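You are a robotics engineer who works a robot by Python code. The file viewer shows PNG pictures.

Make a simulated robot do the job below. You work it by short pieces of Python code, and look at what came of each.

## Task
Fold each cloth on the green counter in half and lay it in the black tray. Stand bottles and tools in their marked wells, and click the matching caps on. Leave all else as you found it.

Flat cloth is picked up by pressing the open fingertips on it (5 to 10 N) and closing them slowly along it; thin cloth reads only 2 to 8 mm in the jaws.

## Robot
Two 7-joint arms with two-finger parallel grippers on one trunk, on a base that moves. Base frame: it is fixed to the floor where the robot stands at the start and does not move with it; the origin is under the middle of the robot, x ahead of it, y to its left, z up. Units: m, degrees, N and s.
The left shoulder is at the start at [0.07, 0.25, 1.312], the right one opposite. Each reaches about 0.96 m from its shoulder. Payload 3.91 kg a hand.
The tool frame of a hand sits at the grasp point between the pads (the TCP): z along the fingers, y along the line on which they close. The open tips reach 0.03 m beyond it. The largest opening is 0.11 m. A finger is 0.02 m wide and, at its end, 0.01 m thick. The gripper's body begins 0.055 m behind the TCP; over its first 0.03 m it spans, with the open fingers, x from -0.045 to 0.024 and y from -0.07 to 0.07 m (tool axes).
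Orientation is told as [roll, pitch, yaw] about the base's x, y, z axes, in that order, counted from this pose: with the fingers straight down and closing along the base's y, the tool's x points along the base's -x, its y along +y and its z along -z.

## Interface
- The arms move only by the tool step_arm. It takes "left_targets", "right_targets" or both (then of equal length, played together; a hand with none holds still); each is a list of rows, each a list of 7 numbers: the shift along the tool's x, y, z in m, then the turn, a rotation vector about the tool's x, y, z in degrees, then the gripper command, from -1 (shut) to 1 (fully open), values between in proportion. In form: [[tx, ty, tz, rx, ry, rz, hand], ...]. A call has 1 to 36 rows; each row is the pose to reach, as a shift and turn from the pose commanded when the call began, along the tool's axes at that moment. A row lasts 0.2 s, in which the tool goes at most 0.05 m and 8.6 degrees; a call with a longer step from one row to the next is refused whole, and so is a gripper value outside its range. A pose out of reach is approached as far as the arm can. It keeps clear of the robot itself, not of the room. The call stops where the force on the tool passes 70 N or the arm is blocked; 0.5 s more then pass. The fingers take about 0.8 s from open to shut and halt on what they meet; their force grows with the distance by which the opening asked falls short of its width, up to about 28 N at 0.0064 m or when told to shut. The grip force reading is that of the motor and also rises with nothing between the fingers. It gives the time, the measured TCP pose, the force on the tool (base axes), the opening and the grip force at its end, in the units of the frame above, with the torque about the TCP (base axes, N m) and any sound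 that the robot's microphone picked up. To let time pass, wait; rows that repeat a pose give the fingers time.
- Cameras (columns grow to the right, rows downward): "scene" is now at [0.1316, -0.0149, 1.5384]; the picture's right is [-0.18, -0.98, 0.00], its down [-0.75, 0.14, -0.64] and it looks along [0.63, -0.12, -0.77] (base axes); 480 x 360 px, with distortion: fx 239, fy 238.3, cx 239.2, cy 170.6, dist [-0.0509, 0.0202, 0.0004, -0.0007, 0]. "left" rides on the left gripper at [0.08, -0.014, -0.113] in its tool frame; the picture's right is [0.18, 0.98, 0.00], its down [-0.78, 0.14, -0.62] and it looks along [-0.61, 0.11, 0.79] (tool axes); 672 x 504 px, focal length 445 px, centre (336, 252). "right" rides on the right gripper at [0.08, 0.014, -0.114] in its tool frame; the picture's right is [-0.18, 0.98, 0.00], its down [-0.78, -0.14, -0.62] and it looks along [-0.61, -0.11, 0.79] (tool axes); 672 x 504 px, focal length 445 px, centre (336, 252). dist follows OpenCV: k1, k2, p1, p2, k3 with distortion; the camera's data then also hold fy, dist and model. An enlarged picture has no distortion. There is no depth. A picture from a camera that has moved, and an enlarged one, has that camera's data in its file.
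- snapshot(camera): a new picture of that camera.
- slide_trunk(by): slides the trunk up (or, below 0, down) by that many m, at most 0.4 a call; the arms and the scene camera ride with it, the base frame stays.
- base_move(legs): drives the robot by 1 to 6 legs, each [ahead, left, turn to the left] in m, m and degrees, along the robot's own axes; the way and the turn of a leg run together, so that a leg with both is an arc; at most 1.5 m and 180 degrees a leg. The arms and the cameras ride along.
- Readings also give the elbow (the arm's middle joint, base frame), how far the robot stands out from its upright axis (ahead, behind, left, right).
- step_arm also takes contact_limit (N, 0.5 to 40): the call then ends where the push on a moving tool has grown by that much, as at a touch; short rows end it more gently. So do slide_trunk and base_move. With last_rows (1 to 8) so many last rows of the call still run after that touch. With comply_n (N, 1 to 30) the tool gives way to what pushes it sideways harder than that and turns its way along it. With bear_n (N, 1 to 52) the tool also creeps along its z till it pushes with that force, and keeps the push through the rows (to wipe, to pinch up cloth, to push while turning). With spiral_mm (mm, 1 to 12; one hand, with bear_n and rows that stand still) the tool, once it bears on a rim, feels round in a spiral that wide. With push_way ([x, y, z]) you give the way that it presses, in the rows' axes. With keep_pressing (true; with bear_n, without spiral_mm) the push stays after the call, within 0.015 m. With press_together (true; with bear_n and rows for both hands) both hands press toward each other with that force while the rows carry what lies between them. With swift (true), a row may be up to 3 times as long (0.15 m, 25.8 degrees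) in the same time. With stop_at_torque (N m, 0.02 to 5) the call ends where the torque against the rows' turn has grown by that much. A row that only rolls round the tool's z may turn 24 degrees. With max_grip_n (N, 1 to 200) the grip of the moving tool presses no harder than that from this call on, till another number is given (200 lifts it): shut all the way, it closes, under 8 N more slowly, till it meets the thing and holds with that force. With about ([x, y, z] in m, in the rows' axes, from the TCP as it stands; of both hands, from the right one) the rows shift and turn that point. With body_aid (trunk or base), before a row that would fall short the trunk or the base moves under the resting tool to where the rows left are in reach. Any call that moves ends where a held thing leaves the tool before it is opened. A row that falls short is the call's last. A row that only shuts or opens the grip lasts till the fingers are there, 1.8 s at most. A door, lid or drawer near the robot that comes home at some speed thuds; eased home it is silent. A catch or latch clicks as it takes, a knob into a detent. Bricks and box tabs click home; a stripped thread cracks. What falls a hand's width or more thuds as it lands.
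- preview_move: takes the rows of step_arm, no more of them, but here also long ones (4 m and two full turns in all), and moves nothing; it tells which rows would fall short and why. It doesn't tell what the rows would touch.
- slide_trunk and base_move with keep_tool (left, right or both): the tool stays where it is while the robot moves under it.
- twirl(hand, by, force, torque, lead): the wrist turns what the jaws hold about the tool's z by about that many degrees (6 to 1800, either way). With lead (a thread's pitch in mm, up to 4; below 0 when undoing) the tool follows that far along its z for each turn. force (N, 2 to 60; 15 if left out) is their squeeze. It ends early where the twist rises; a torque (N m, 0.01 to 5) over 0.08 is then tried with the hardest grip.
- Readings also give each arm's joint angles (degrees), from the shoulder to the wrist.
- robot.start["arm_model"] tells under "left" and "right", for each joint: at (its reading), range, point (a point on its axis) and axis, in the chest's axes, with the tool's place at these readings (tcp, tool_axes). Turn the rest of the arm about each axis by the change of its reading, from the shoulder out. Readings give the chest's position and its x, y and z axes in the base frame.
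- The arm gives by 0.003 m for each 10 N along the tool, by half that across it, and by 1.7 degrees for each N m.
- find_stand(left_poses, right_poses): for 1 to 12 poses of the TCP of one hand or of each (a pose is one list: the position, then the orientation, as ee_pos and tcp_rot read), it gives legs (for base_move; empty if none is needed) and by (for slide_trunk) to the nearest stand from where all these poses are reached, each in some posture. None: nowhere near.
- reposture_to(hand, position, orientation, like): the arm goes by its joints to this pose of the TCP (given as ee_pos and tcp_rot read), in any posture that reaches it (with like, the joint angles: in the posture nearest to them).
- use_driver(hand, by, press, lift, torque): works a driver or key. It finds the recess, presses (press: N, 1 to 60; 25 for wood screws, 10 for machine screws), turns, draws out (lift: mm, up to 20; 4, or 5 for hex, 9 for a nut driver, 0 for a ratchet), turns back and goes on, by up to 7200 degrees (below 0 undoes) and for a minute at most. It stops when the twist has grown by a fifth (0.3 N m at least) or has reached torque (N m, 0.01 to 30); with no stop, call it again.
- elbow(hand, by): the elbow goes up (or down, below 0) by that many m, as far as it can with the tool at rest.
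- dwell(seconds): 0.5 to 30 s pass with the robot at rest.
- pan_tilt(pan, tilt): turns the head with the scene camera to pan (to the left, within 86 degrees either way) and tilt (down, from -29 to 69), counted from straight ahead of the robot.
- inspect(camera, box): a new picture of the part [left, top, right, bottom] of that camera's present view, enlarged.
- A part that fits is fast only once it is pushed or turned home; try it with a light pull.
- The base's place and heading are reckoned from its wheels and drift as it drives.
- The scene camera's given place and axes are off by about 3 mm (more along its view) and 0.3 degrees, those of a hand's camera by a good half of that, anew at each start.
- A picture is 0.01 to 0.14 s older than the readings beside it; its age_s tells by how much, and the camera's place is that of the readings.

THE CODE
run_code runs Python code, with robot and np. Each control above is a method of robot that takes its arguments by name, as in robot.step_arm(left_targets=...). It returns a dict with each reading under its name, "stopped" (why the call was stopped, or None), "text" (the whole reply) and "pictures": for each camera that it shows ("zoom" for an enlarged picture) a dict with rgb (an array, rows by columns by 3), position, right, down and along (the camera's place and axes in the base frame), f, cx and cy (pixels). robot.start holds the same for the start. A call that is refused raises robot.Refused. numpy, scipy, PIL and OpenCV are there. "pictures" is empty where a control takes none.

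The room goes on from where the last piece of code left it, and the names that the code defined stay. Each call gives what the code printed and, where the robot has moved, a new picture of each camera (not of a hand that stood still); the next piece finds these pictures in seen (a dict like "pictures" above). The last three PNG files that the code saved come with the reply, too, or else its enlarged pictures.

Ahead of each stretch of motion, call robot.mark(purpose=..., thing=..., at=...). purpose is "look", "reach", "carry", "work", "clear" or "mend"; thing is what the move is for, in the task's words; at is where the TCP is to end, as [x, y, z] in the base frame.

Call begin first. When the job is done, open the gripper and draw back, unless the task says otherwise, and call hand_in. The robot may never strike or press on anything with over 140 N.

Request:
begin()

```text
The code runs in /workdir/runs/start0.
clock: 0.0
left_ee_pos: [0.588, 0.1564, 1.0903]
left_tcp_rot: [0.0, 0.1, 0.6]
left_ft_force: [0.0, 0.0, 0.0]
left_torque: [0.0, 0.0, 0.0]
left_width: 0.11
left_finger_force: 0.1
left_joint angles: [75.3, 36.3, -74.7, 100.7, 79.4, -98.3, 62.6]
left_elbow: [0.3938, 0.471, 1.232]
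right_ee_pos: [0.4402, -0.2418, 1.1049]
right_tcp_rot: [0.1, -0.2, -0.1]
right_ft_force: [0.0, 0.0, 0.0]
right_torque: [0.0, 0.0, 0.0]
right_width: 0.11
right_finger_force: 0.0
right_joint angles: [72.4, 58.0, -72.5, 129.6, -95.9, 97.5, -110.1]
right_elbow: [0.2891, -0.579, 1.249]
trunk travel left (down, up): [-0.747, 0.193]
robot x, y, heading: [-0.0002, -0.0035, 0.0]
stands out: [0.64, 0.29, 0.55, 0.65]
chest position: [0.0049, -0.0007, 1.3113]
chest axes: [[1.0, 0.0, -0.0038], [0.0, 1.0, 0.0004], [0.0038, -0.0004, 1.0]]
head pan, tilt: [-10.7, 49.8]
at 0 s; pictures: scene, right, left
```

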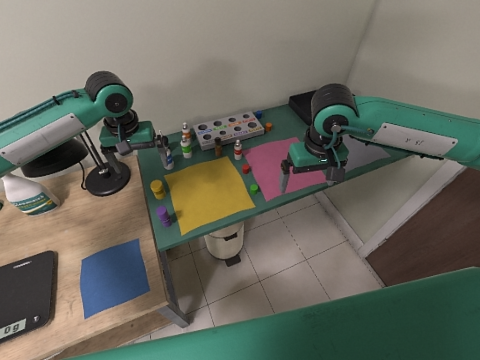

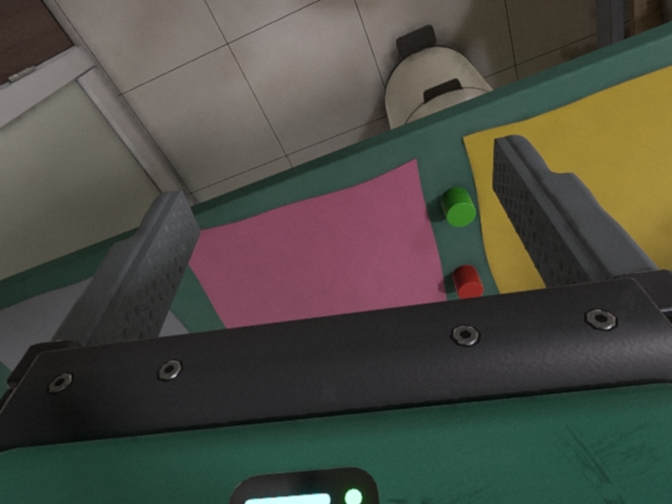

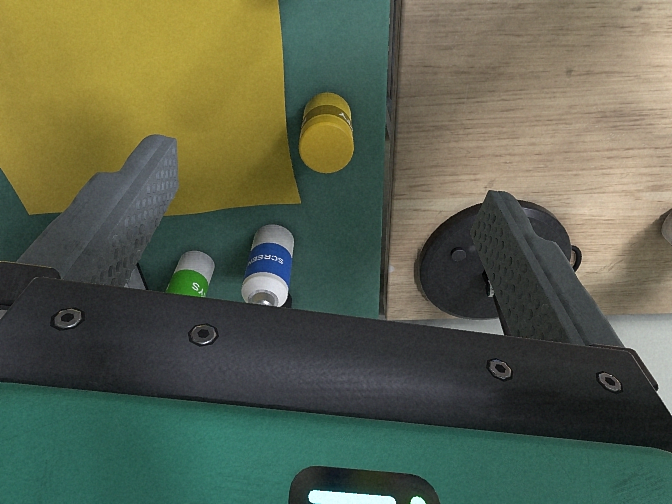

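```python
import numpy as np, cv2
from PIL import Image
print(robot.start.keys())
for k,v in robot.start['pictures'].items():
    print(k,{a:(b if a!='rgb' else b.shape) for a,b in v.items()})
print(robot.start['text'])
def save(p,name): Image.fromarray(p['rgb']).save(name)
for i,b in enumerate([[180,95,280,170],[130,110,230,185],[130,160,230,235]]):
    r=robot.inspect(camera='scene',box=b)
    z=r['pictures']['zoom']; save(z,f'z{i}.png')
    print({a:(b if a!='rgb' else b.shape) for a,b in z.items()})
```

```text
dict_keys(['stopped', 'text', 'clock', 'left_ee_pos', 'left_tcp_rot', 'left_ft_force', 'left_torque', 'left_width', 'left_finger_force', 'left_joint angles', 'left_elbow', 'right_ee_pos', 'right_tcp_rot', 'right_ft_force', 'right_torque', 'right_width', 'right_finger_force', 'right_joint angles', 'right_elbow', 'trunk travel left (down, up)', 'robot x, y, heading', 'stands out', 'chest position', 'chest axes', 'head pan, tilt', 'pictures', 'arm_model'])
scene {'position': array([ 0.1316, -0.0149,  1.5384]), 'right': array([-1.848e-01, -9.828e-01,  3.000e-04]), 'down': array([-0.7533,  0.1415, -0.6423]), 'along': array([ 0.6312, -0.1189, -0.7665]), 'f': 239.0, 'cx': 239.2, 'cy': 170.6, 'fy': 238.3, 'dist': array([-0.0509,  0.0202,  0.0004, -0.0007,  0.    ]), 'model': 'radial', 'age_s': 0.126, 'rgb': (360, 480, 3)}
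right {'position': array([ 0.3601, -0.2274,  1.2183]), 'right': array([0.1803, 0.9836, 0.0047]), 'down': array([ 0.7728, -0.1446,  0.6179]), 'along': array([ 0.6085, -0.1079, -0.7862]), 'f': 444.9, 'cx': 336.0, 'cy': 252.0, 'age_s': 0.133, 'rgb': (504, 672, 3)}
left {'position': array([0.5084, 0.1411, 1.2041]), 'right': array([-0.1872,  0.9823,  0.0027]), 'down': array([0.7745, 0.1459, 0.6155]), 'along': array([ 0.6042,  0.1174, -0.7881]), 'f': 444.9, 'cx': 336.0, 'cy': 252.0, 'age_s': 0.104, 'rgb': (504, 672, 3)}
clock: 0.0
left_ee_pos: [0.588, 0.1564, 1.0903]
left_tcp_rot: [0.0, 0.1, 0.6]
left_ft_force: [0.0, 0.0, 0.0]
left_torque: [0.0, 0.0, 0.0]
left_width: 0.11
left_finger_force: 0.1
left_joint angles: [75.3, 36.3, -74.7, 100.7, 79.4, -98.3, 62.6]
left_elbow: [0.3938, 0.471, 1.232]
right_ee_pos: [0.4402, -0.2418, 1.1049]
right_tcp_rot: [0.1, -0.2, -0.1]
right_ft_force: [0.0, 0.0, 0.0]
right_torque: [0.0, 0.0, 0.0]
right_width: 0.11
right_finger_force: 0.0
right_joint angles: [72.4, 58.0, -72.5, 129.6, -95.9, 97.5, -110.1]
right_elbow: [0.2891, -0.579, 1.249]
trunk travel left (down, up): [-0.747, 0.193]
robot x, y, heading: [-0.0002, -0.0035, 0.0]
stands out: [0.64, 0.29, 0.55, 0.65]
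chest position: [0.0049, -0.0007, 1.3113]
chest axes: [[1.0, 0.0, -0.0038], [0.0, 1.0, 0.0004], [0.0038, -0.0004, 1.0]]
head pan, tilt: [-10.7, 49.8]
{'position': array([ 0.1316, -0.0149,  1.5384]), 'right': array([-1.848e-01, -9.828e-01,  3.000e-04]), 'down': array([-0.7533,  0.1415, -0.6423]), 'along': array([ 0.6312, -0.1189, -0.7665]), 'f': 1130.4, 'cx': 283.9, 'cy': 361.3, 'age_s': 0.126, 'rgb': (358, 480, 3)}
{'position': array([ 0.1316, -0.0149,  1.5384]), 'right': array([-1.848e-01, -9.828e-01,  3.000e-04]), 'down': array([-0.7533,  0.1415, -0.6423]), 'along': array([ 0.6312, -0.1189, -0.7665]), 'f': 1126.5, 'cx': 522.0, 'cy': 289.9, 'age_s': 0.126, 'rgb': (358, 480, 3)}
{'position': array([ 0.1316, -0.0149,  1.5384]), 'right': array([-1.848e-01, -9.828e-01,  3.000e-04]), 'down': array([-0.7533,  0.1415, -0.6423]), 'along': array([ 0.6312, -0.1189, -0.7665]), 'f': 1126.5, 'cx': 522.0, 'cy': 50.4, 'age_s': 0.126, 'rgb': (358, 480, 3)}
at 0 s; pictures: z0.png, z1.png, z2.png
```

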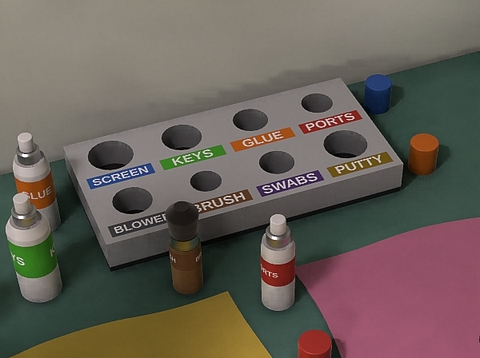

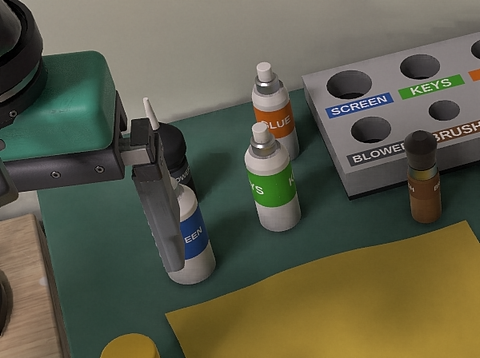

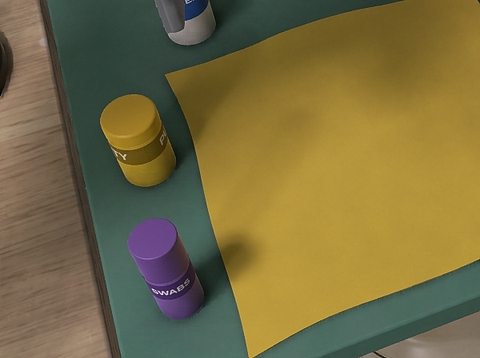

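```python
for i,b in enumerate([[225,130,335,212],[270,75,390,165],[320,110,440,200]]):
    r=robot.inspect(camera='scene',box=b)
    z=r['pictures']['zoom']; save(z,f'z{i}.png')
print(robot.start['arm_model'])
```

```text
{'left': {'at': [75.33, 36.32, -74.75, 100.72, 79.36, -98.33, 62.59], 'range': [[-66.0, 170.0], [-23.0, 147.0], [-147.0, 147.0], [2.0, 144.0], [-164.0, 164.0], [-115.0, 115.0], [-172.0, 172.0]], 'point': [[0.065, 0.175, 0.0005], [0.065, 0.2506, 0.0005], [0.1587, 0.3217, -0.0237], [0.3895, 0.4719, -0.0778], [0.462, 0.3772, -0.0638], [0.5785, 0.1573, -0.0266], [0.5788, 0.1573, -0.0816]], 'axis': [[0.0, -1.0, 0.0004], [0.2495, 0.0004, 0.9684], [-0.7802, -0.5922, 0.2013], [-0.0899, -0.2124, -0.973], [-0.463, 0.8739, -0.148], [-0.8832, -0.4689, -0.0058], [-0.0066, 0.0, 1.0]], 'slides': [False, False, False, False, False, False, False], 'tcp': [0.5797, 0.1573, -0.2166], 'tool_axes': [[-0.9999, -0.0097, -0.0066], [-0.0097, 1.0, -0.0001], [0.0066, 0.0, -1.0]]}, 'right': {'at': [72.45, 57.99, -72.49, 129.61, -95.92, 97.54, -110.13], 'range': [[-66.0, 170.0], [-23.0, 147.0], [-147.0, 147.0], [2.0, 144.0], [-164.0, 164.0], [-115.0, 115.0], [-172.0, 172.0]], 'point': [[0.065, -0.1738, 0.0007], [0.065, -0.2494, 0.0007], [0.1258, -0.3512, -0.0182], [0.2846, -0.5785, -0.0614], [0.3438, -0.475, -0.0472], [0.4297, -0.241, -0.013], [0.4303, -0.241, -0.068]], 'axis': [[0.0, -1.0, 0.0004], [-0.298, -0.0004, -0.9546], [0.5059, -0.8481, -0.1576], [0.0407, -0.159, 0.9864], [0.3413, 0.9301, 0.1359], [-0.9383, 0.3457, -0.0102], [0.0111, 0.0009, -0.9999]], 'slides': [False, False, False, False, False, False, False], 'tcp': [0.4318, -0.2408, -0.203], 'tool_axes': [[-0.9999, 0.0018, -0.0111], [0.0018, 1.0, 0.0009], [0.0111, 0.0009, -0.9999]]}}
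at 0 s; pictures: z0.png, z1.png, z2.png
```

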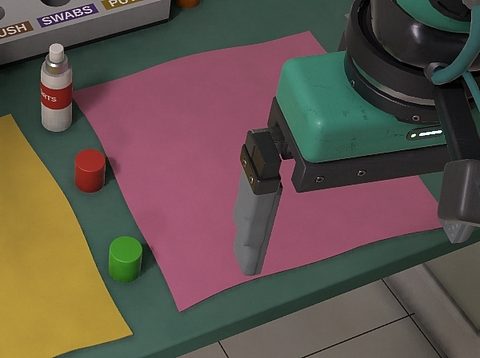

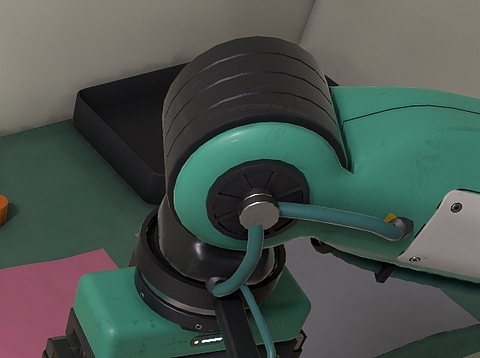

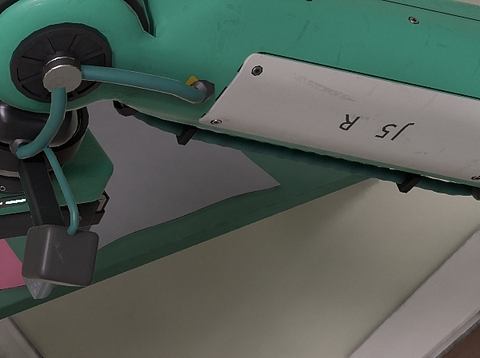

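```python
from scipy.spatial.transform import Rotation as Rot
np.set_printoptions(precision=4,suppress=True,linewidth=150)
def ray(p,u,v):
    if 'dist' in p and p.get('dist') is not None:
        K=np.array([[p['f'],0,p['cx']],[0,p.get('fy',p['f']),p['cy']],[0,0,1]])
        x,y=cv2.undistortPoints(np.array([[[u,v]]],float),K,np.array(p['dist'],float))[0,0]
    else:
        x,y=(u-p['cx'])/p['f'],(v-p['cy'])/p['f']
    d=x*np.array(p['right'])+y*np.array(p['down'])+np.array(p['along'])
    return np.array(p['position'],float),d/np.linalg.norm(d)
def onz(p,u,v,z):
    o,d=ray(p,u,v); return o+d*(z-o[2])/d[2]
def tri(*obs):
    A=np.zeros((3,3));b=np.zeros(3);rs=[]
    for p,u,v in obs:
        o,d=ray(p,u,v);M=np.eye(3)-np.outer(d,d);A+=M;b+=M@o;rs.append((o,M))
    X=np.linalg.solve(A,b)
    return X,[round(float(np.linalg.norm(M@(X-o))),4) for o,M in rs]
def proj(p,X):
    d=np.array(X,float)-p['position']
    x,y,z=d@p['right'],d@p['down'],d@p['along']
    x/=z;y/=z
    if p.get('dist') is not None:
        k1,k2,p1,p2,k3=p['dist'];r2=x*x+y*y;s=1+k1*r2+k2*r2*r2+k3*r2**3
        x,y=x*s+2*p1*x*y+p2*(r2+2*x*x),y*s+p1*(r2+2*y*y)+2*p2*x*y
    return np.array([p['f']*x+p['cx'],p.get('fy',p['f'])*y+p['cy']])
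def zoom(cam,box,name=None):
    z=robot.inspect(camera=cam,box=box)['pictures']['zoom']
    if name: save(z,name)
    return z
S0=robot.start['pictures']
Za=zoom('scene',[180,95,280,170]);Zb=zoom('scene',[130,110,230,185]);Zc=zoom('scene',[130,160,230,235]);Zd=zoom('scene',[225,130,335,212]);Ze=zoom('scene',[270,75,390,165]);Zf=zoom('scene',[320,110,440,200])
print('yel far left',tri((Zc,165,74),(S0['left'],301,203)))
print('yel far right',tri((Za,228,291),(S0['left'],30,214)))
print('yel near right',tri((Zd,133,334),(S0['right'],463,136)))
print('pink near left',tri((Zd,180,310),(S0['right'],416,159)))
print('green cap top',tri((Zd,125,250),(S0['right'],461,214)))
print('red cap top',tri((Zd,90,160),(S0['right'],470,290)))
print('putty top',tri((Zc,127,117),(S0['left'],327,146)))
L1=zoom('left',[140,170,400,365],'z0.png')
L2=zoom('left',[200,0,420,165],'z1.png')
R1=zoom('right',[380,130,600,295],'z2.png')
```

```text
yel far left (array([0.7189, 0.1528, 0.8621]), [0.0031, 0.0031])
yel far right (array([ 0.7764, -0.0894,  0.8609]), [0.0029, 0.0029])
yel near right (array([ 0.5358, -0.1462,  0.8505]), [0.0024, 0.0024])
pink near left (array([ 0.551 , -0.1879,  0.8492]), [0.0023, 0.0023])
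green cap top (array([ 0.5991, -0.1537,  0.875 ]), [0.0033, 0.0033])
red cap top (array([ 0.6936, -0.1455,  0.8788]), [0.0033, 0.0033])
putty top (array([0.6359, 0.163 , 0.9183]), [0.0033, 0.0033])
at 0 s; pictures: z0.png, z1.png, z2.png
```

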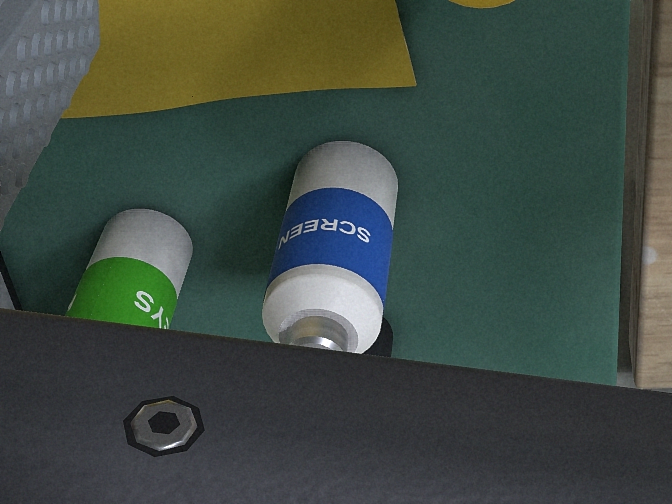

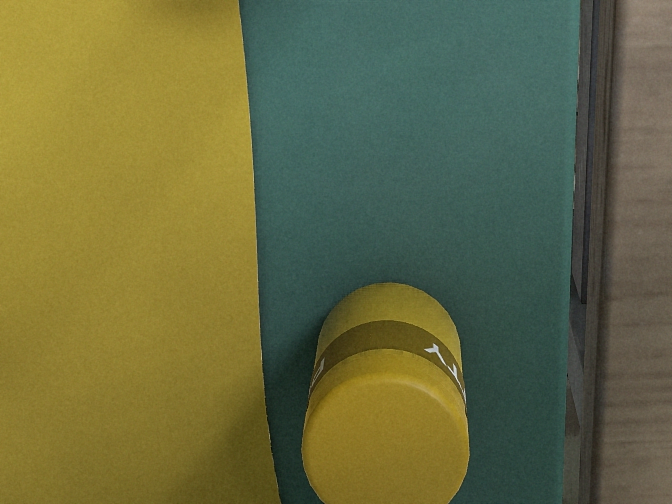

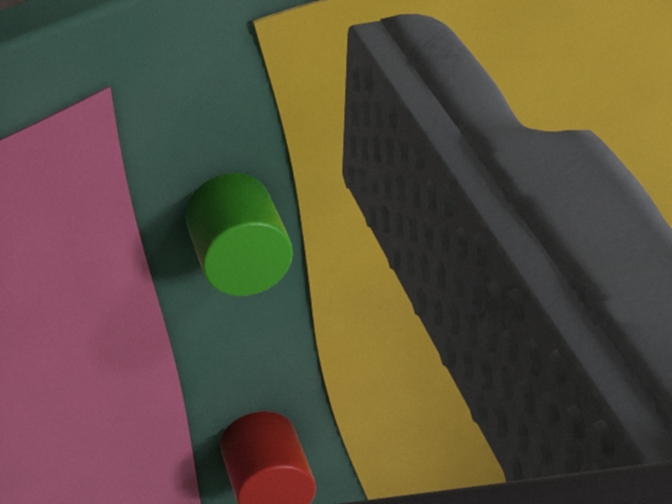

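```python
def topdown(ps,z,xr,yr,s=1000,name=None,grid=0.05):
    # picture: up = +x, left = +y
    xs=np.arange(xr[1],xr[0],-1/s);ys=np.arange(yr[1],yr[0],-1/s)
    X,Y=np.meshgrid(xs,ys,indexing='ij');P=np.stack([X,Y,np.full_like(X,z)],-1)
    out=np.zeros(X.shape+(3,),np.uint8)
    for p in ps:
        d=P-p['position'];x,y,zz=d@p['right'],d@p['down'],d@p['along'];x=x/zz;y=y/zz
        if p.get('dist') is not None:
            k1,k2,p1,p2,k3=p['dist'];r2=x*x+y*y;ss=1+k1*r2+k2*r2*r2
            x,y=x*ss+2*p1*x*y+p2*(r2+2*x*x),y*ss+p1*(r2+2*y*y)+2*p2*x*y
        u=(p['f']*x+p['cx']).astype(np.float32);v=(p.get('fy',p['f'])*y+p['cy']).astype(np.float32)
        h,w=p['rgb'].shape[:2];m=(u>=0)&(u<w-1)&(v>=0)&(v<h-1)&(zz>0)
        im=cv2.remap(p['rgb'],u,v,cv2.INTER_LINEAR);out[m]=im[m]
    if grid:
        for gx in np.arange(np.ceil(xr[0]/grid)*grid,xr[1],grid):
            r=int(round((xr[1]-gx)*s));ov=out.copy();cv2.line(ov,(0,r),(out.shape[1],r),(255,255,255),1);out=cv2.addWeighted(ov,.25,out,.75,0);cv2.putText(out,f'{gx:.2f}',(0,r),0,.35,(255,255,0))
        for gy in np.arange(np.ceil(yr[0]/grid)*grid,yr[1],grid):
            c=int(round((yr[1]-gy)*s));ov=out.copy();cv2.line(ov,(c,0),(c,out.shape[0]),(255,255,255),1);out=cv2.addWeighted(ov,.25,out,.75,0);cv2.putText(out,f'{gy:.2f}',(c-14,10),0,.35,(255,255,0))
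    if name: Image.fromarray(out).save(name)
    return out
topdown([S0['scene'],Zf,Ze,Zd,Zb,Zc,Za],0.852,(0.35,1.2),(-1.15,0.35),s=900,name='z0.png')
Zg=zoom('scene',[150,112,210,172],'z1.png');Zh=zoom('scene',[190,100,270,160],'z2.png')
```

```text
at 0 s; pictures: z0.png, z1.png, z2.png
```

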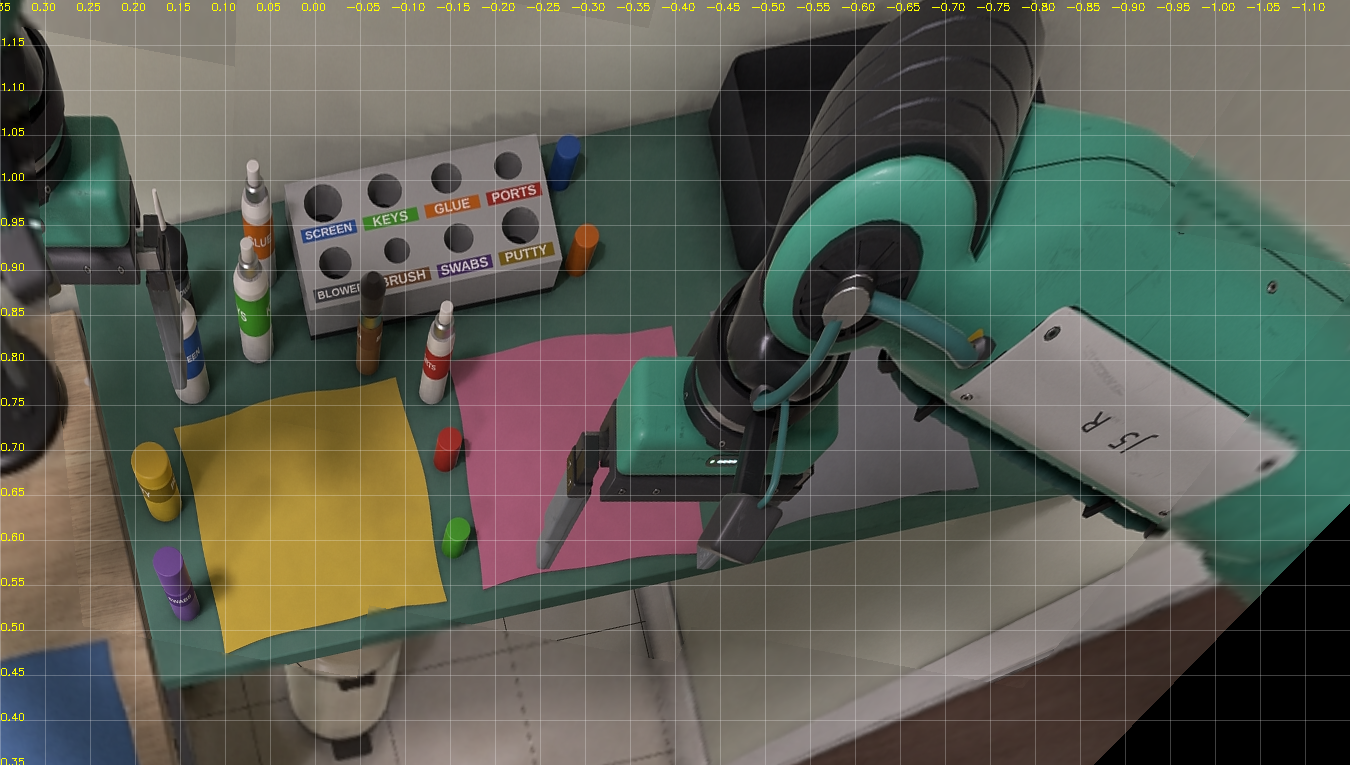

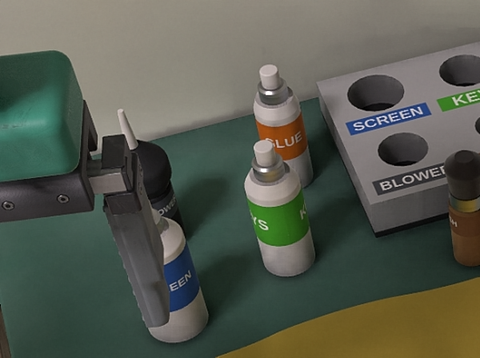

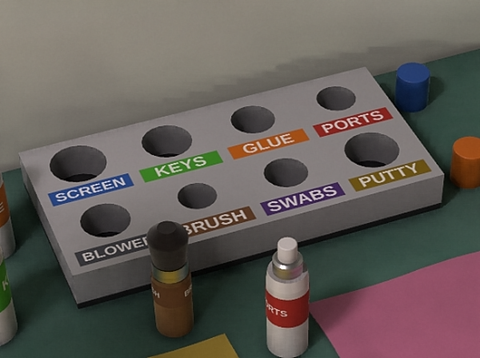

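```python
sc=S0['scene']
TH=np.radians(11.8)
def uv(P): return np.array([P[0]*np.cos(TH)+P[1]*np.sin(TH),-P[0]*np.sin(TH)+P[1]*np.cos(TH)]+list(P[2:]))
def xy(P): return np.array([P[0]*np.cos(TH)-P[1]*np.sin(TH),P[0]*np.sin(TH)+P[1]*np.cos(TH)]+list(P[2:]))
for n,(u,v) in dict(w1=(316,196),w2=(357,252),w3=(385,286),bin=(233,262),leg=(183,325)).items():
    P=onz(sc,u,v,0);print(n,P,uv(P))
for n,(p,u,v) in dict(trayBL=(Ze,73,122),trayFL=(Ze,155,204),greyNR=(Zf,281,185),edge1=(Zf,375,179),edge2=(Zf,0,318),edge3=(sc,159,249)).items():
    P=onz(p,u,v,0.852);print(n,P,uv(P))
Image.fromarray(sc['rgb']).resize((1440,1080),Image.LANCZOS).save('z0.png')
zoom('scene',[300,0,480,135],'z1.png');zoom('scene',[300,150,480,285],'z2.png');
```

```text
w1 [ 1.0354 -0.7913  0.    ] [ 0.8517 -0.9863  0.    ]
w2 [ 0.5623 -0.8897  0.    ] [ 0.3685 -0.9859  0.    ]
w3 [ 0.3325 -0.9561 -0.    ] [ 0.1299 -1.0039 -0.    ]
bin [ 0.655  -0.0736  0.    ] [ 0.6261 -0.206   0.    ]
leg [0.3614 0.2562 0.    ] [0.4062 0.1769 0.    ]
trayBL [ 1.071  -0.4385  0.852 ] [ 0.9587 -0.6483  0.852 ]
trayFL [ 0.8992 -0.4806  0.852 ] [ 0.7819 -0.6543  0.852 ]
greyNR [ 0.658 -0.737  0.852] [ 0.4934 -0.856   0.852 ]
edge1 [ 0.6477 -0.8383  0.852 ] [ 0.4626 -0.953   0.852 ]
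edge2 [ 0.5537 -0.3842  0.852 ] [ 0.4634 -0.4893  0.852 ]
edge3 [0.4423 0.1679 0.852 ] [0.4673 0.0739 0.852 ]
at 0 s; pictures: z0.png, z1.png, z2.png
```

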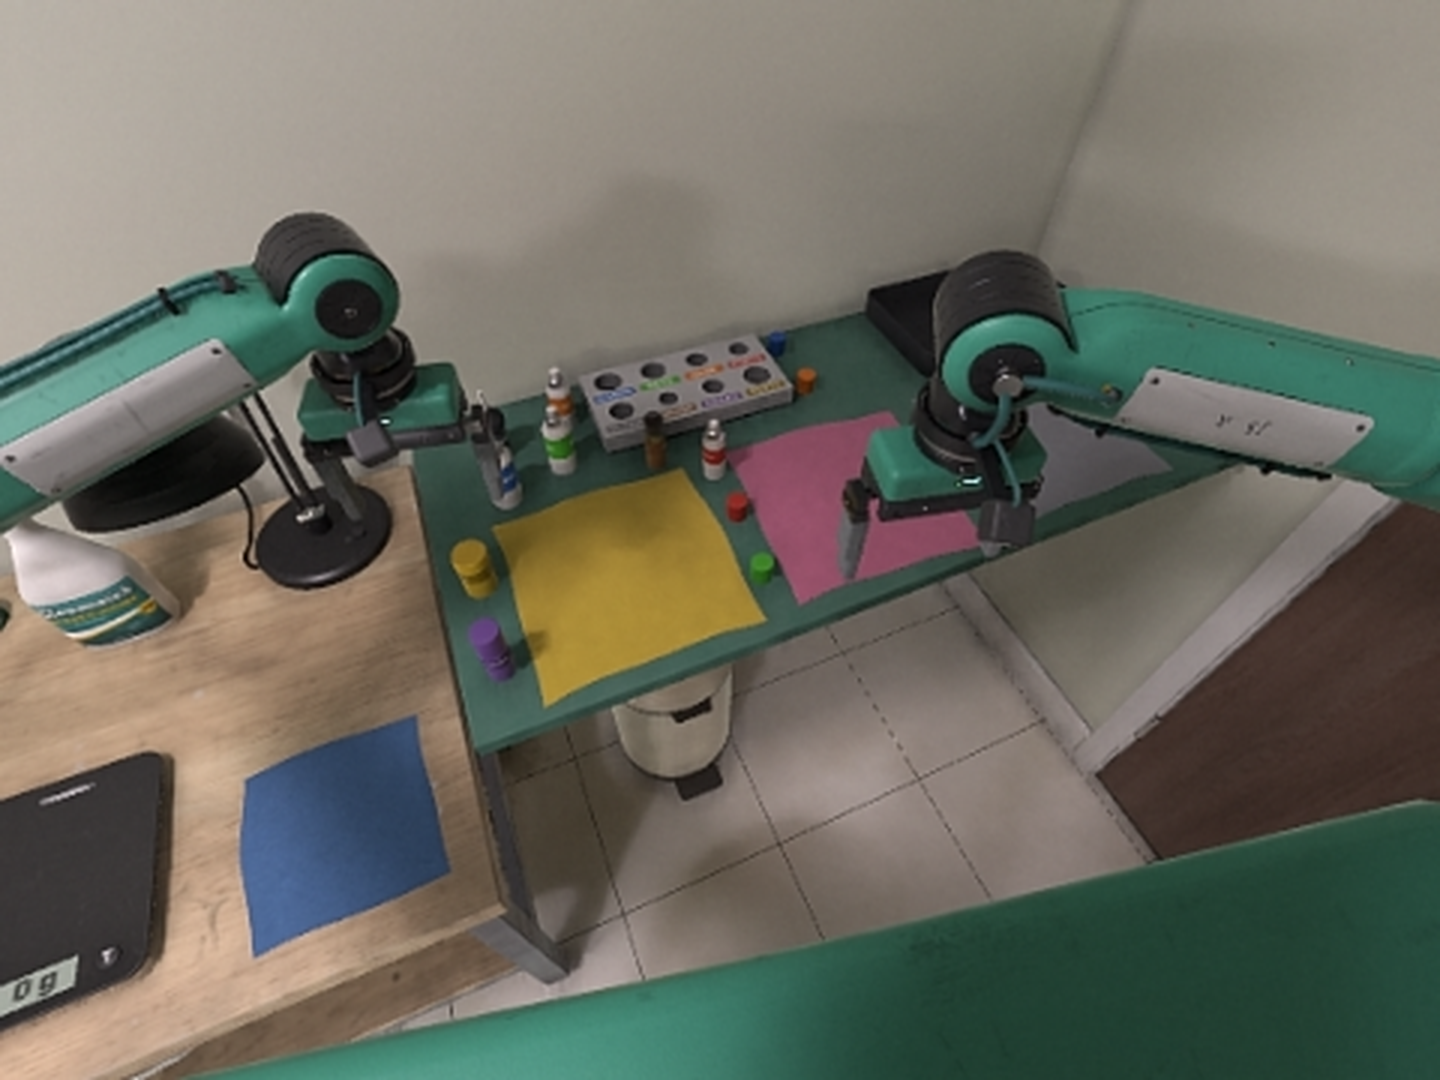

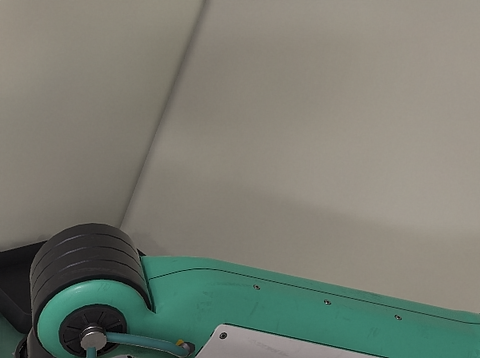

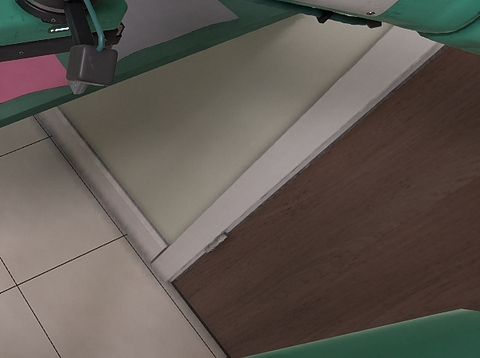

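```python
from scipy.spatial.transform import Slerp
from scipy.ndimage import gaussian_filter1d
R0=np.diag([-1.,1,-1])
def R_of(rpy): return Rot.from_euler('xyz',rpy,degrees=True).as_matrix()@R0
def rpy_of(R): return Rot.from_matrix(R@R0.T).as_euler('xyz',degrees=True)
ST=dict(robot.start)
GR={'left':1.0,'right':1.0}
def g_of(w): return float(np.clip(w/0.055-1,-1,1))
def pose(h): return np.array(ST[h+'_ee_pos'],float),R_of(ST[h+'_tcp_rot'])
def upd(r,show=True):
    for k,v in r.items():
        if k not in('pictures',): ST[k]=v
    if show:
        print('t',r.get('clock'),'stopped:',r.get('stopped'))
        for h in('left','right'):
            if h+'_ee_pos' in r:
                print(' ',h,'p',np.array(r[h+'_ee_pos']),'uv',uv(r[h+'_ee_pos'])[:2],'rot',r[h+'_tcp_rot'],'F',r[h+'_ft_force'],'w',r[h+'_width'],'gf',r[h+'_finger_force'],'elb_uv',uv(r[h+'_elbow']),'q',r[h+'_joint angles'])
        ex=[l for l in r['text'].split('\n') if not any(l.startswith(a) for a in('clock','left_','right_','trunk travel','robot x','stands out','chest','head pan'))]
        if ex: print('  ',ex)
    return r
def Rdown(yaw_c,tilt=0,tdir=0):
    """yaw in counter frame; fingers tilted by tilt toward direction tdir (counter frame, 0=+u)"""
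    a=TH+np.radians(tdir); ax=np.array([np.sin(a),-np.cos(a),0])
    return Rot.from_rotvec(ax*np.radians(tilt)).as_matrix()@R_of([0,0,np.degrees(TH)+yaw_c])
def row(p0,Rr0,p,R,g):
    return list(map(float,Rr0.T@(np.array(p)-p0)))+list(map(float,Rot.from_matrix(Rr0.T@R).as_rotvec(degrees=True)))+[float(np.clip(g,-1,1))]
def plan(wps,v=0.04,w=7.0,blend=0.02,start=None,ease=True):
    """wps: {hand:[(p,R,g),...]} same count for both hands. Returns {hand:[(p,R,g)..]} sampled rows."""
    hs=list(wps);W={}
    for h in hs:
        p0,Rr=(start[h][:2] if start and h in start else pose(h));g0=(start[h][2] if start and h in start else GR[h])
        L=[(np.array(p0,float),Rr,g0)]
        for p,R,g in wps[h]:
            L.append((L[-1][0] if p is None else np.array(p,float),L[-1][1] if R is None else R,L[-1][2] if g is None else g))
        W[h]=L
    n=len(W[hs[0]]);T=[0]
    vs=v if hasattr(v,'__len__') else [v]*(n-1)
    for i in range(1,n):
        d=1e-3
        for h in hs:
            a,b=W[h][i-1],W[h][i]
            d=max(d,np.linalg.norm(a[0]-b[0])/vs[i-1],np.degrees(Rot.from_matrix(a[1].T@b[1]).magnitude())/w,abs(a[2]-b[2])/0.5)
        T.append(T[-1]+d)
    T=np.array(T);dt=0.02;sig=max(blend/max(vs),1e-3)
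    pad=2.2*sig if ease else 0
    ts=np.arange(-pad-4*sig,T[-1]+pad+4*sig,dt);tc=np.clip(ts,0,T[-1])
    N=max(1,int(np.ceil(T[-1]+2*pad)));tq=-pad+(np.arange(1,N+1)/N)*(T[-1]+2*pad)
    out={}
    for h in hs:
        P=np.stack([np.interp(tc,T,[a[0][k] for a in W[h]]) for k in range(3)],1)
        G=np.interp(tc,T,[a[2] for a in W[h]])
        Q=Slerp(T,Rot.from_matrix([a[1] for a in W[h]]))(tc).as_quat()
        for i in range(1,len(Q)):
            if Q[i]@Q[i-1]<0:Q[i]=-Q[i]
        P=gaussian_filter1d(P,sig/dt,axis=0,mode='nearest');Q=gaussian_filter1d(Q,sig/dt,axis=0,mode='nearest')
        o=[]
        for t in tq:
            i=min(len(ts)-1,int(round((t-ts[0])/dt)));o.append((P[i],Rot.from_quat(Q[i]).as_matrix(),G[i]))
        o[-1]=W[h][-1];out[h]=o
    return out
def rows_of(pl,start=None):
    kw={}
    for h,o in pl.items():
        p0,Rr=(start[h][:2] if start and h in start else pose(h))
        kw[h+'_targets']=[row(p0,Rr,*a) for a in o]
    return kw
def prev(wps,**k):
    pl=plan(wps,**k);kw=rows_of(pl)
    n=len(next(iter(kw.values())))
    if n>36:
        idx=np.unique(np.linspace(0,n-1,36).round().astype(int));kw={a:[b[i] for i in idx] for a,b in kw.items()}
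    r=robot.preview_move(**kw);print(n,'rows:',r['text']);return r
def go(wps,v=0.04,w=7.0,blend=0.02,start=None,show=True,hold=0,**opt):
    pl=plan(wps,v=v,w=w,blend=blend,start=start)
    for h in pl: pl[h]+= [pl[h][-1]]*hold
    n=len(next(iter(pl.values())));st=start
    for i in range(0,n,36):
        part={h:o[i:i+36] for h,o in pl.items()}
        r=robot.step_arm(**rows_of(part,st),**opt);upd(r,show and (i+36>=n or r['stopped']))
        for h in part: GR[h]=part[h][-1][2]
        if r['stopped']: break
        st={h:o[-1] for h,o in part.items()}
    return r
ZC=0.852
for n,(p,u,v) in dict(FL=(Zc,165,74),FLl=(S0['left'],301,203),FR=(Za,228,291),FRl=(S0['left'],30,214),NR=(Zd,133,334),NRr=(S0['right'],463,136),NL=(Zc,250,357),tab=(sc,168,303)).items():
    print(n,uv(onz(p,u,v,ZC)))
Rp=Rdown(-90);print(rpy_of(Rp),Rp)
r=prev({'left':[(xy([0.617,-0.04,0.98]),Rp,g_of(.05)),(xy([0.617,-0.04,0.88]),None,None)],'right':[(xy([0.617,-0.22,0.98]),Rp,g_of(.05)),(xy([0.617,-0.22,0.88]),None,None)]})
print(r.keys())
```

```text
FL [0.7415 0.0056 0.852 ]
FLl [ 0.7434 -0.001   0.852 ]
FR [ 0.746  -0.2474  0.852 ]
FRl [ 0.7505 -0.2563  0.852 ]
NR [ 0.4911 -0.252   0.852 ]
NRr [ 0.4964 -0.2527  0.852 ]
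NL [0.4852 0.0003 0.852 ]
tab [0.3136 0.0798 0.852 ]
[  0.    0.  -78.2] [[-0.2045  0.9789  0.    ]
 [ 0.9789  0.2045  0.    ]
 [ 0.      0.     -1.    ]]
16 rows: every row is in reach
dict_keys(['stopped', 'text', 'every row is in reach', 'pictures'])
at 0 s; pictures: scene
```

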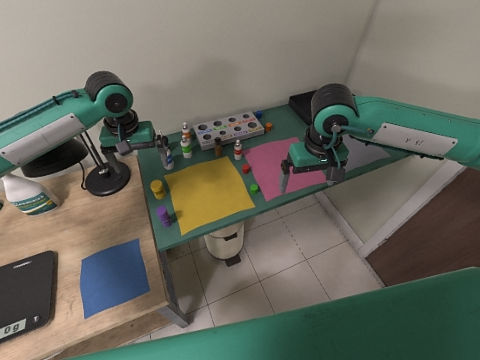

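```python
Zl=zoom('scene',[0,110,140,215],'z0.png')
for z in(0.85,0.95,1.0,1.05,1.1,1.15,1.2):
    print(z,onz(sc,54,160,z),onz(sc,22,168,z),onz(sc,88,150,z),onz(sc,80,135,z))
print('base',onz(sc,108,179,0.86),onz(S0['left'],500,260,0.86),tri((sc,108,178),(S0['left'],499,259)))
```

```text
0.85 [0.8899 0.5954 0.85  ] [0.8682 0.7081 0.85  ] [0.9231 0.4707 0.85  ] [1.0287 0.5271 0.85  ]
0.95 [0.7797 0.5067 0.95  ] [0.7612 0.6031 0.95  ] [0.8081 0.4001 0.95  ] [0.8984 0.4484 0.95  ]
1.0 [0.7247 0.4624 1.    ] [0.7077 0.5505 1.    ] [0.7506 0.3649 1.    ] [0.8332 0.409  1.    ]
1.05 [0.6696 0.4181 1.05  ] [0.6542 0.498  1.05  ] [0.6932 0.3296 1.05  ] [0.7681 0.3697 1.05  ]
1.1 [0.6145 0.3738 1.1   ] [0.6007 0.4455 1.1   ] [0.6357 0.2943 1.1   ] [0.7029 0.3303 1.1   ]
1.15 [0.5594 0.3294 1.15  ] [0.5472 0.393  1.15  ] [0.5782 0.2591 1.15  ] [0.6377 0.2909 1.15  ]
1.2 [0.5044 0.2851 1.2   ] [0.4937 0.3405 1.2   ] [0.5207 0.2238 1.2   ] [0.5726 0.2515 1.2   ]
base [0.7392 0.3568 0.86  ] [0.7519 0.3549 0.86  ] (array([0.7791, 0.3785, 0.8206]), [0.0007, 0.0007])
at 0 s; pictures: z0.png
```

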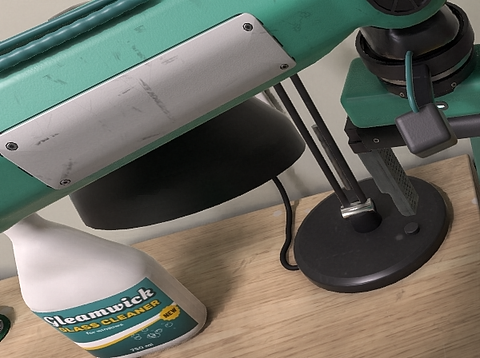

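```python
from scipy.optimize import least_squares
AM=robot.start['arm_model']
def fk(h,q):
    m=AM[h];T=np.eye(4);pts=[]
    for i in range(7):
        p=np.array(m['point'][i]);a=np.array(m['axis'][i]);a=a/np.linalg.norm(a)
        pts.append(T[:3,:3]@p+T[:3,3])
        R=Rot.from_rotvec(a*np.radians(q[i]-m['at'][i])).as_matrix();A=np.eye(4);A[:3,:3]=R;A[:3,3]=p-R@p;T=T@A
    return T[:3,:3]@np.array(m['tcp'])+T[:3,3],T[:3,:3]@np.array(m['tool_axes']).T,np.array(pts)
def swivel(h,pts):
    s,e,w=pts[1],pts[3],pts[5];n=(w-s)/np.linalg.norm(w-s);d=np.array([0,0,-1.]);d-=n*(d@n);d/=np.linalg.norm(d)
    o=np.cross(n,d)*(1 if h=='left' else -1);x=e-s
    return np.degrees(np.arctan2(x@o,x@d))
for h in AM: print(h,swivel(h,fk(h,AM[h]['at'])[2]))
def chest_of(stand):
    u0,v0,phi,z=stand;R=Rot.from_euler('z',np.degrees(TH)+phi,degrees=True).as_matrix()
    return xy([u0,v0,z])+R@np.array([0.005,0,0]),R
def ik(h,p,R,stand,sw,q0=None):
    c,Rc=chest_of(stand);pc=Rc.T@(np.array(p)-c);RR=Rc.T@R;m=AM[h];lo,hi=np.array(m['range']).T
    def f(q):
        a,b,pts=fk(h,q);return np.r_[(a-pc)*10,Rot.from_matrix(b.T@RR).as_rotvec()*3,(swivel(h,pts)-sw)*0.002]
    q0=np.clip(np.array(m['at'] if q0 is None else q0,float),lo+3,hi-3)
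    s=least_squares(f,q0,bounds=(lo+2,hi-2),x_scale=50,max_nfev=60);a,b,pts=fk(h,s.x)
    return s.x,np.linalg.norm(a-pc),swivel(h,pts),(Rc@pts.T).T+c
Rt=Rdown(-90,30,0)
PO={'yel':([.617,-.035,.88],[.617,-.215,.88],Rp),'pink':([.616,-.335,.88],[.616,-.515,.88],Rp),'grey':([.614,-.64,.88],[.614,-.82,.88],Rp),'tray1':([.92,-.71,1.0],[.92,-.89,1.0],Rt),'tray2':([.80,-.71,.89],[.80,-.89,.89],Rt)}
for stand in[(0.20,-0.35,-15,1.311),(0.22,-0.32,-25,1.311),(0.22,-0.38,-15,1.311)]:
    print(stand)
    for n,(a,b,R) in PO.items():
        s=''
        for h,p in(('left',a),('right',b)):
            q,e,sw,pts=ik(h,xy(p),R,stand,75 )
            s+=f' | {h} e={e*1000:.0f} sw={sw:.0f} elb={uv(pts[3]).round(2)} q={q.round(0).astype(int)}'
        print(' ',n,s)
```

```text
left 76.99419996454546
right 80.80098636002488
(0.2, -0.35, -15, 1.311)
  yel  | left e=0 sw=75 elb=[0.35 0.22 1.1 ] q=[-25  57  -1 126  49 -87 -45] | right e=0 sw=75 elb=[ 0.56 -0.58  1.13] q=[  62  -15 -101   79 -116   82   -6]
  pink  | left e=0 sw=75 elb=[0.64 0.03 1.11] q=[ 51  38 -87 119  53 -86   6] | right e=0 sw=75 elb=[ 0.46 -0.85  1.11] q=[  57   27  -90  108 -123   85  -23]
  grey  | left e=0 sw=75 elb=[ 0.66 -0.28  1.13] q=[ 63  -6 -95  75  64 -82  10] | right e=0 sw=75 elb=[ 0.27 -0.95  1.12] q=[  35   54  -54  101 -121   85  -66]
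  tray1  | left e=15 sw=81 elb=[ 0.63 -0.37  1.22] q=[ 76 -21 -88  27  50 -68 -19] | right e=0 sw=75 elb=[ 0.46 -0.9   1.19] q=[  68   35  -69   56 -111   57  -85]
  tray2  | left e=0 sw=75 elb=[ 0.61 -0.36  1.15] q=[ 64 -20 -92  39  38 -72  -3] | right e=0 sw=75 elb=[ 0.34 -0.93  1.12] q=[  47   46  -60   76 -123   51  -78]
(0.22, -0.32, -25, 1.311)
  yel  | left e=1 sw=121 elb=[0.54 0.25 1.29] q=[  92   95 -145  133   48  -55  -13] | right e=0 sw=75 elb=[ 0.53 -0.57  1.13] q=[  61  -20 -104   80 -116   82  -10]
  pink  | left e=0 sw=75 elb=[0.7  0.02 1.11] q=[ 46  44 -85 125  50 -87  15] | right e=0 sw=75 elb=[ 0.42 -0.83  1.11] q=[  59   21  -92  104 -122   85  -30]
  grey  | left e=0 sw=75 elb=[ 0.71 -0.29  1.13] q=[ 63   1 -93  81  64 -82  17] | right e=0 sw=75 elb=[ 0.26 -0.92  1.12] q=[  47   46  -65   94 -119   84  -72]
  tray1  | left e=0 sw=75 elb=[ 0.69 -0.37  1.21] q=[ 74 -11 -82  35  43 -75 -13] | right e=0 sw=75 elb=[ 0.46 -0.84  1.21] q=[  73   20  -74   42 -105   55  -96]
  tray2  | left e=0 sw=75 elb=[ 0.67 -0.35  1.14] q=[ 64 -10 -90  50  37 -78   4] | right e=0 sw=75 elb=[ 0.34 -0.89  1.13] q=[  56   36  -69   67 -117   50  -86]
(0.22, -0.38, -15, 1.311)
  yel  | left e=0 sw=75 elb=[0.32 0.19 1.1 ] q=[-35  53  10 127  48 -87 -51] | right e=0 sw=75 elb=[ 0.57 -0.58  1.13] q=[  61  -19 -103   77 -116   82   -4]
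  pink  | left e=0 sw=75 elb=[0.64 0.03 1.11] q=[ 47  43 -86 124  50 -86   6] | right e=0 sw=75 elb=[ 0.49 -0.86  1.11] q=[  57   24  -93  110 -123   85  -17]
  grey  | left e=0 sw=75 elb=[ 0.68 -0.28  1.13] q=[ 62  -2 -96  84  63 -83  14] | right e=0 sw=75 elb=[ 0.28 -0.98  1.11] q=[  33   54  -55  106 -122   85  -61]
  tray1  | left e=0 sw=75 elb=[ 0.67 -0.38  1.21] q=[ 74 -16 -84  37  43 -74 -16] | right e=0 sw=75 elb=[ 0.46 -0.94  1.19] q=[  66   37  -69   66 -116   58  -78]
  tray2  | left e=0 sw=75 elb=[ 0.66 -0.35  1.14] q=[ 63 -13 -93  54  36 -77   2] | right e=0 sw=75 elb=[ 0.35 -0.97  1.12] q=[  44   48  -59   84 -127   53  -71]
at 0 s; pictures: none, as the robot has not moved
```

```python
def leg_to(u0,v0,phi):
    x,y,hd=ST['robot x, y, heading'];T=xy([u0,v0]);th=np.radians(np.degrees(TH)+phi-hd)
    d=Rot.from_euler('z',-hd,degrees=True).as_matrix()[:2,:2]@(T-np.array([x,y]))
    V=np.eye(2) if abs(th)<1e-4 else np.array([[np.sin(th),-(1-np.cos(th))],[1-np.cos(th),np.sin(th)]])/th
    t=np.linalg.solve(V,d);return [float(t[0]),float(t[1]),float(np.degrees(th))]
def stand():
    x,y,hd=ST['robot x, y, heading'];a=uv([x,y]);return (round(a[0],4),round(a[1],4),round(hd-np.degrees(TH),2),ST['chest position'][2])
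robot.mark(purpose='reach',thing='yellow cloth',at=list(xy([0.617,-0.035,0.88])))
l=leg_to(0.12,-0.265,-5);print(l)
r=upd(robot.base_move(legs=[l]));print(stand(),ST['stands out'])
```

```text
[0.157924571815696, -0.24128681207366862, 6.800000000000001]
t 7.9 stopped: stopped in leg 1: the robot was blocked (left forearm on something outside, left, 1.17 m up); the commanded pose is now the measured one
  left p [0.7132 0.0176 1.0902] uv [ 0.7017 -0.1286] rot [0.1, 0.1, 6.1] F [0.3, 0.2, -0.1] w 0.11 gf 0.0 elb_uv [0.5437 0.2062 1.2318] q [75.3, 36.3, -74.8, 100.7, 79.4, -98.4, 62.6]
  right p [ 0.6048 -0.3932  1.1049] uv [ 0.5116 -0.5086] rot [0.1, -0.2, 5.4] F [0.1, 0.0, 0.2] w 0.11 gf 0.0 elb_uv [ 0.3249 -0.8269  1.2491] q [72.5, 58.0, -72.5, 129.5, -95.8, 97.5, -110.2]
   ['the left forearm leant on something, up to 15 N', 'stops so far: 1', 'stopped in leg 1: the robot was blocked (left forearm on something outside, left, 1.17 m up); the commanded pose is now the measured one']
(np.float64(0.0988), np.float64(-0.2233), np.float64(-6.4), 1.3114) [0.64, 0.29, 0.55, 0.65]
at 8 s; pictures: scene, right, left
```

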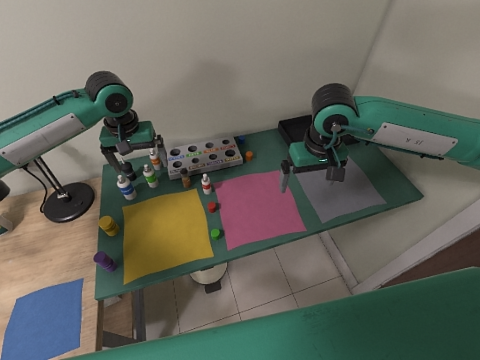

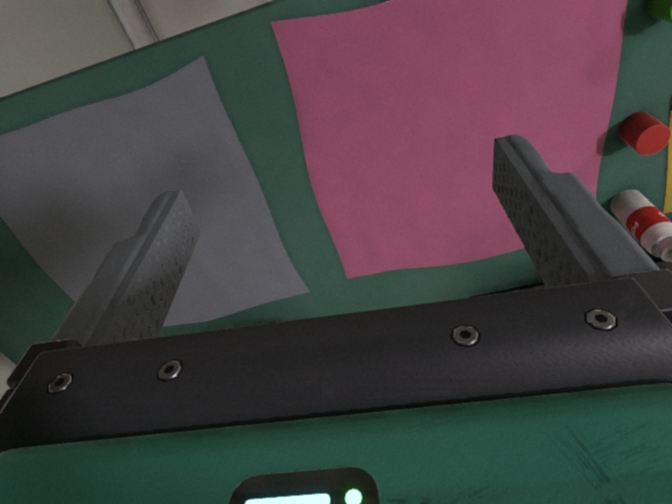

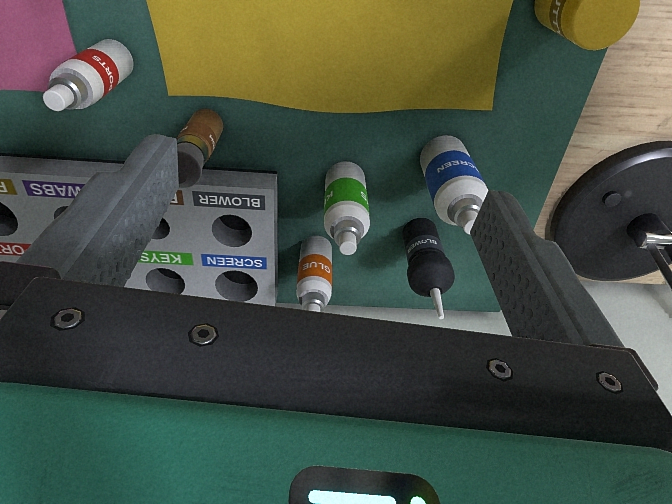

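```python
S1=dict(seen);sc1=S1['scene']
Zl1=zoom('scene',[0,125,140,230],'z0.png')
print('lamp pivot',tri((Zl,357,210),(S1['left'],650,237)),'button',tri((Zl,410,228),(S1['left'],612,198),(S0['left'],459,254)))
for p,u,v in((Zl,410,228),(S1['left'],612,198),(S0['left'],459,254)): print(uv(onz(p,u,v,0.85)))
print('yel FL',[uv(onz(p,u,v,ZC)) for p,u,v in((S1['left'],492,110),(S0['left'],301,203))],tri((S1['left'],492,110),(S0['left'],301,203)))
print('yel FR',[uv(onz(p,u,v,ZC)) for p,u,v in((S1['left'],168,95),(S0['left'],30,214))],tri((S1['left'],168,95),(S0['left'],30,214)))
Zt1=zoom('scene',[265,95,385,185],'z1.png')
Zr1=zoom('scene',[110,125,260,215],'z2.png')
```

```text
lamp pivot (array([0.8105, 0.3976, 0.8236]), [0.0031, 0.0031]) button (array([0.7857, 0.3383, 0.8098]), [0.0031, 0.0025, 0.0024])
[0.8004 0.1618 0.85  ]
[0.8138 0.1375 0.85  ]
[0.8081 0.155  0.85  ]
yel FL [array([0.7408, 0.0017, 0.852 ]), array([ 0.7434, -0.001 ,  0.852 ])] (array([0.7235, 0.1506, 0.8585]), [0.0004, 0.0004])
yel FR [array([ 0.7487, -0.256 ,  0.852 ]), array([ 0.7505, -0.2563,  0.852 ])] (array([ 0.7851, -0.0966,  0.8537]), [0.0007, 0.0007])
at 8 s; pictures: z0.png, z1.png, z2.png
```

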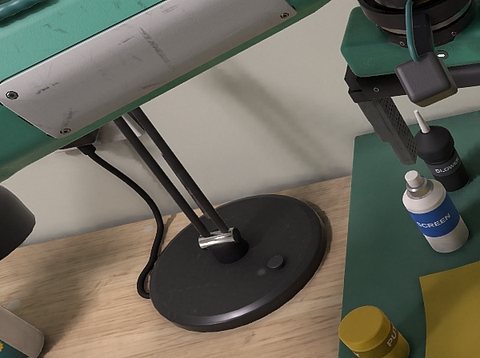

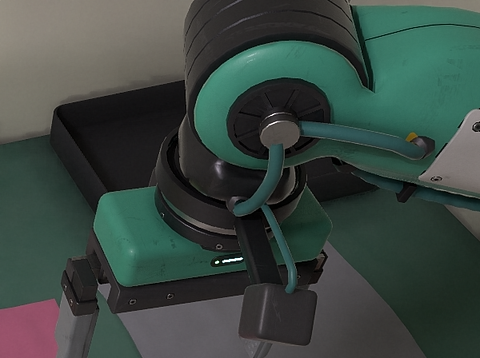

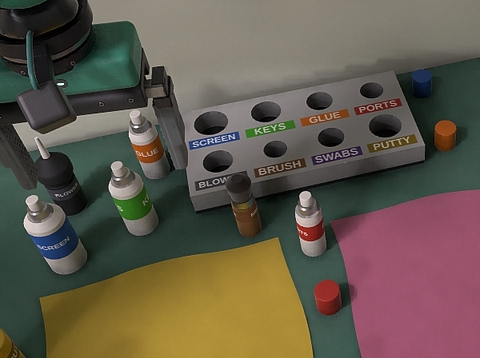

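```python
print('button',tri((Zl,410,228),(Zl1,275,261)),tri((S1['left'],612,198),(S0['left'],459,254)))
print('pivot',tri((Zl,357,210),(Zl1,217,240)))
for p,u,v in((Zl,410,228),(Zl1,275,261),(S1['left'],612,198),(S0['left'],459,254)): print(uv(onz(p,u,v,0.81)))
# lamp head: near rim silhouette in both views
Zl2=zoom('scene',[0,150,60,210],'z0.png')
for z in(1.05,1.08,1.1,1.12,1.15):
    print(z,'view0 R edge',uv(onz(Zl,305,148,z)),'L edge',uv(onz(Zl,88,225,z)),'view1 R edge',uv(onz(Zl1,36,218,z)))
topdown([Zl],1.08,(0.4,0.85),(0.15,0.65),s=1200,name='z1.png');topdown([sc1,Zl1],1.08,(0.4,0.85),(0.15,0.65),s=1200,name='z2.png');
```

```text
button (array([0.7896, 0.3434, 0.8062]), [0.0002, 0.0002]) (array([0.7831, 0.3335, 0.8143]), [0.0015, 0.0015])
pivot (array([0.8022, 0.3932, 0.8356]), [0.0004, 0.0004])
[0.8396 0.1736 0.81  ]
[0.8397 0.1723 0.81  ]
[0.8356 0.1683 0.81  ]
[0.8399 0.1686 0.81  ]
1.05 view0 R edge [0.7322 0.1799 1.05  ] L edge [0.7057 0.3401 1.05  ] view1 R edge [0.7334 0.2129 1.05  ]
1.08 view0 R edge [0.6949 0.1663 1.08  ] L edge [0.6701 0.3166 1.08  ] view1 R edge [0.7025 0.1845 1.08  ]
1.1 view0 R edge [0.6701 0.1572 1.1   ] L edge [0.6463 0.301  1.1   ] view1 R edge [0.6819 0.1656 1.1   ]
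1.12 view0 R edge [0.6453 0.1482 1.12  ] L edge [0.6226 0.2854 1.12  ] view1 R edge [0.6612 0.1467 1.12  ]
1.15 view0 R edge [0.608  0.1346 1.15  ] L edge [0.587  0.2619 1.15  ] view1 R edge [0.6303 0.1183 1.15  ]
at 8 s; pictures: z0.png, z1.png, z2.png
```

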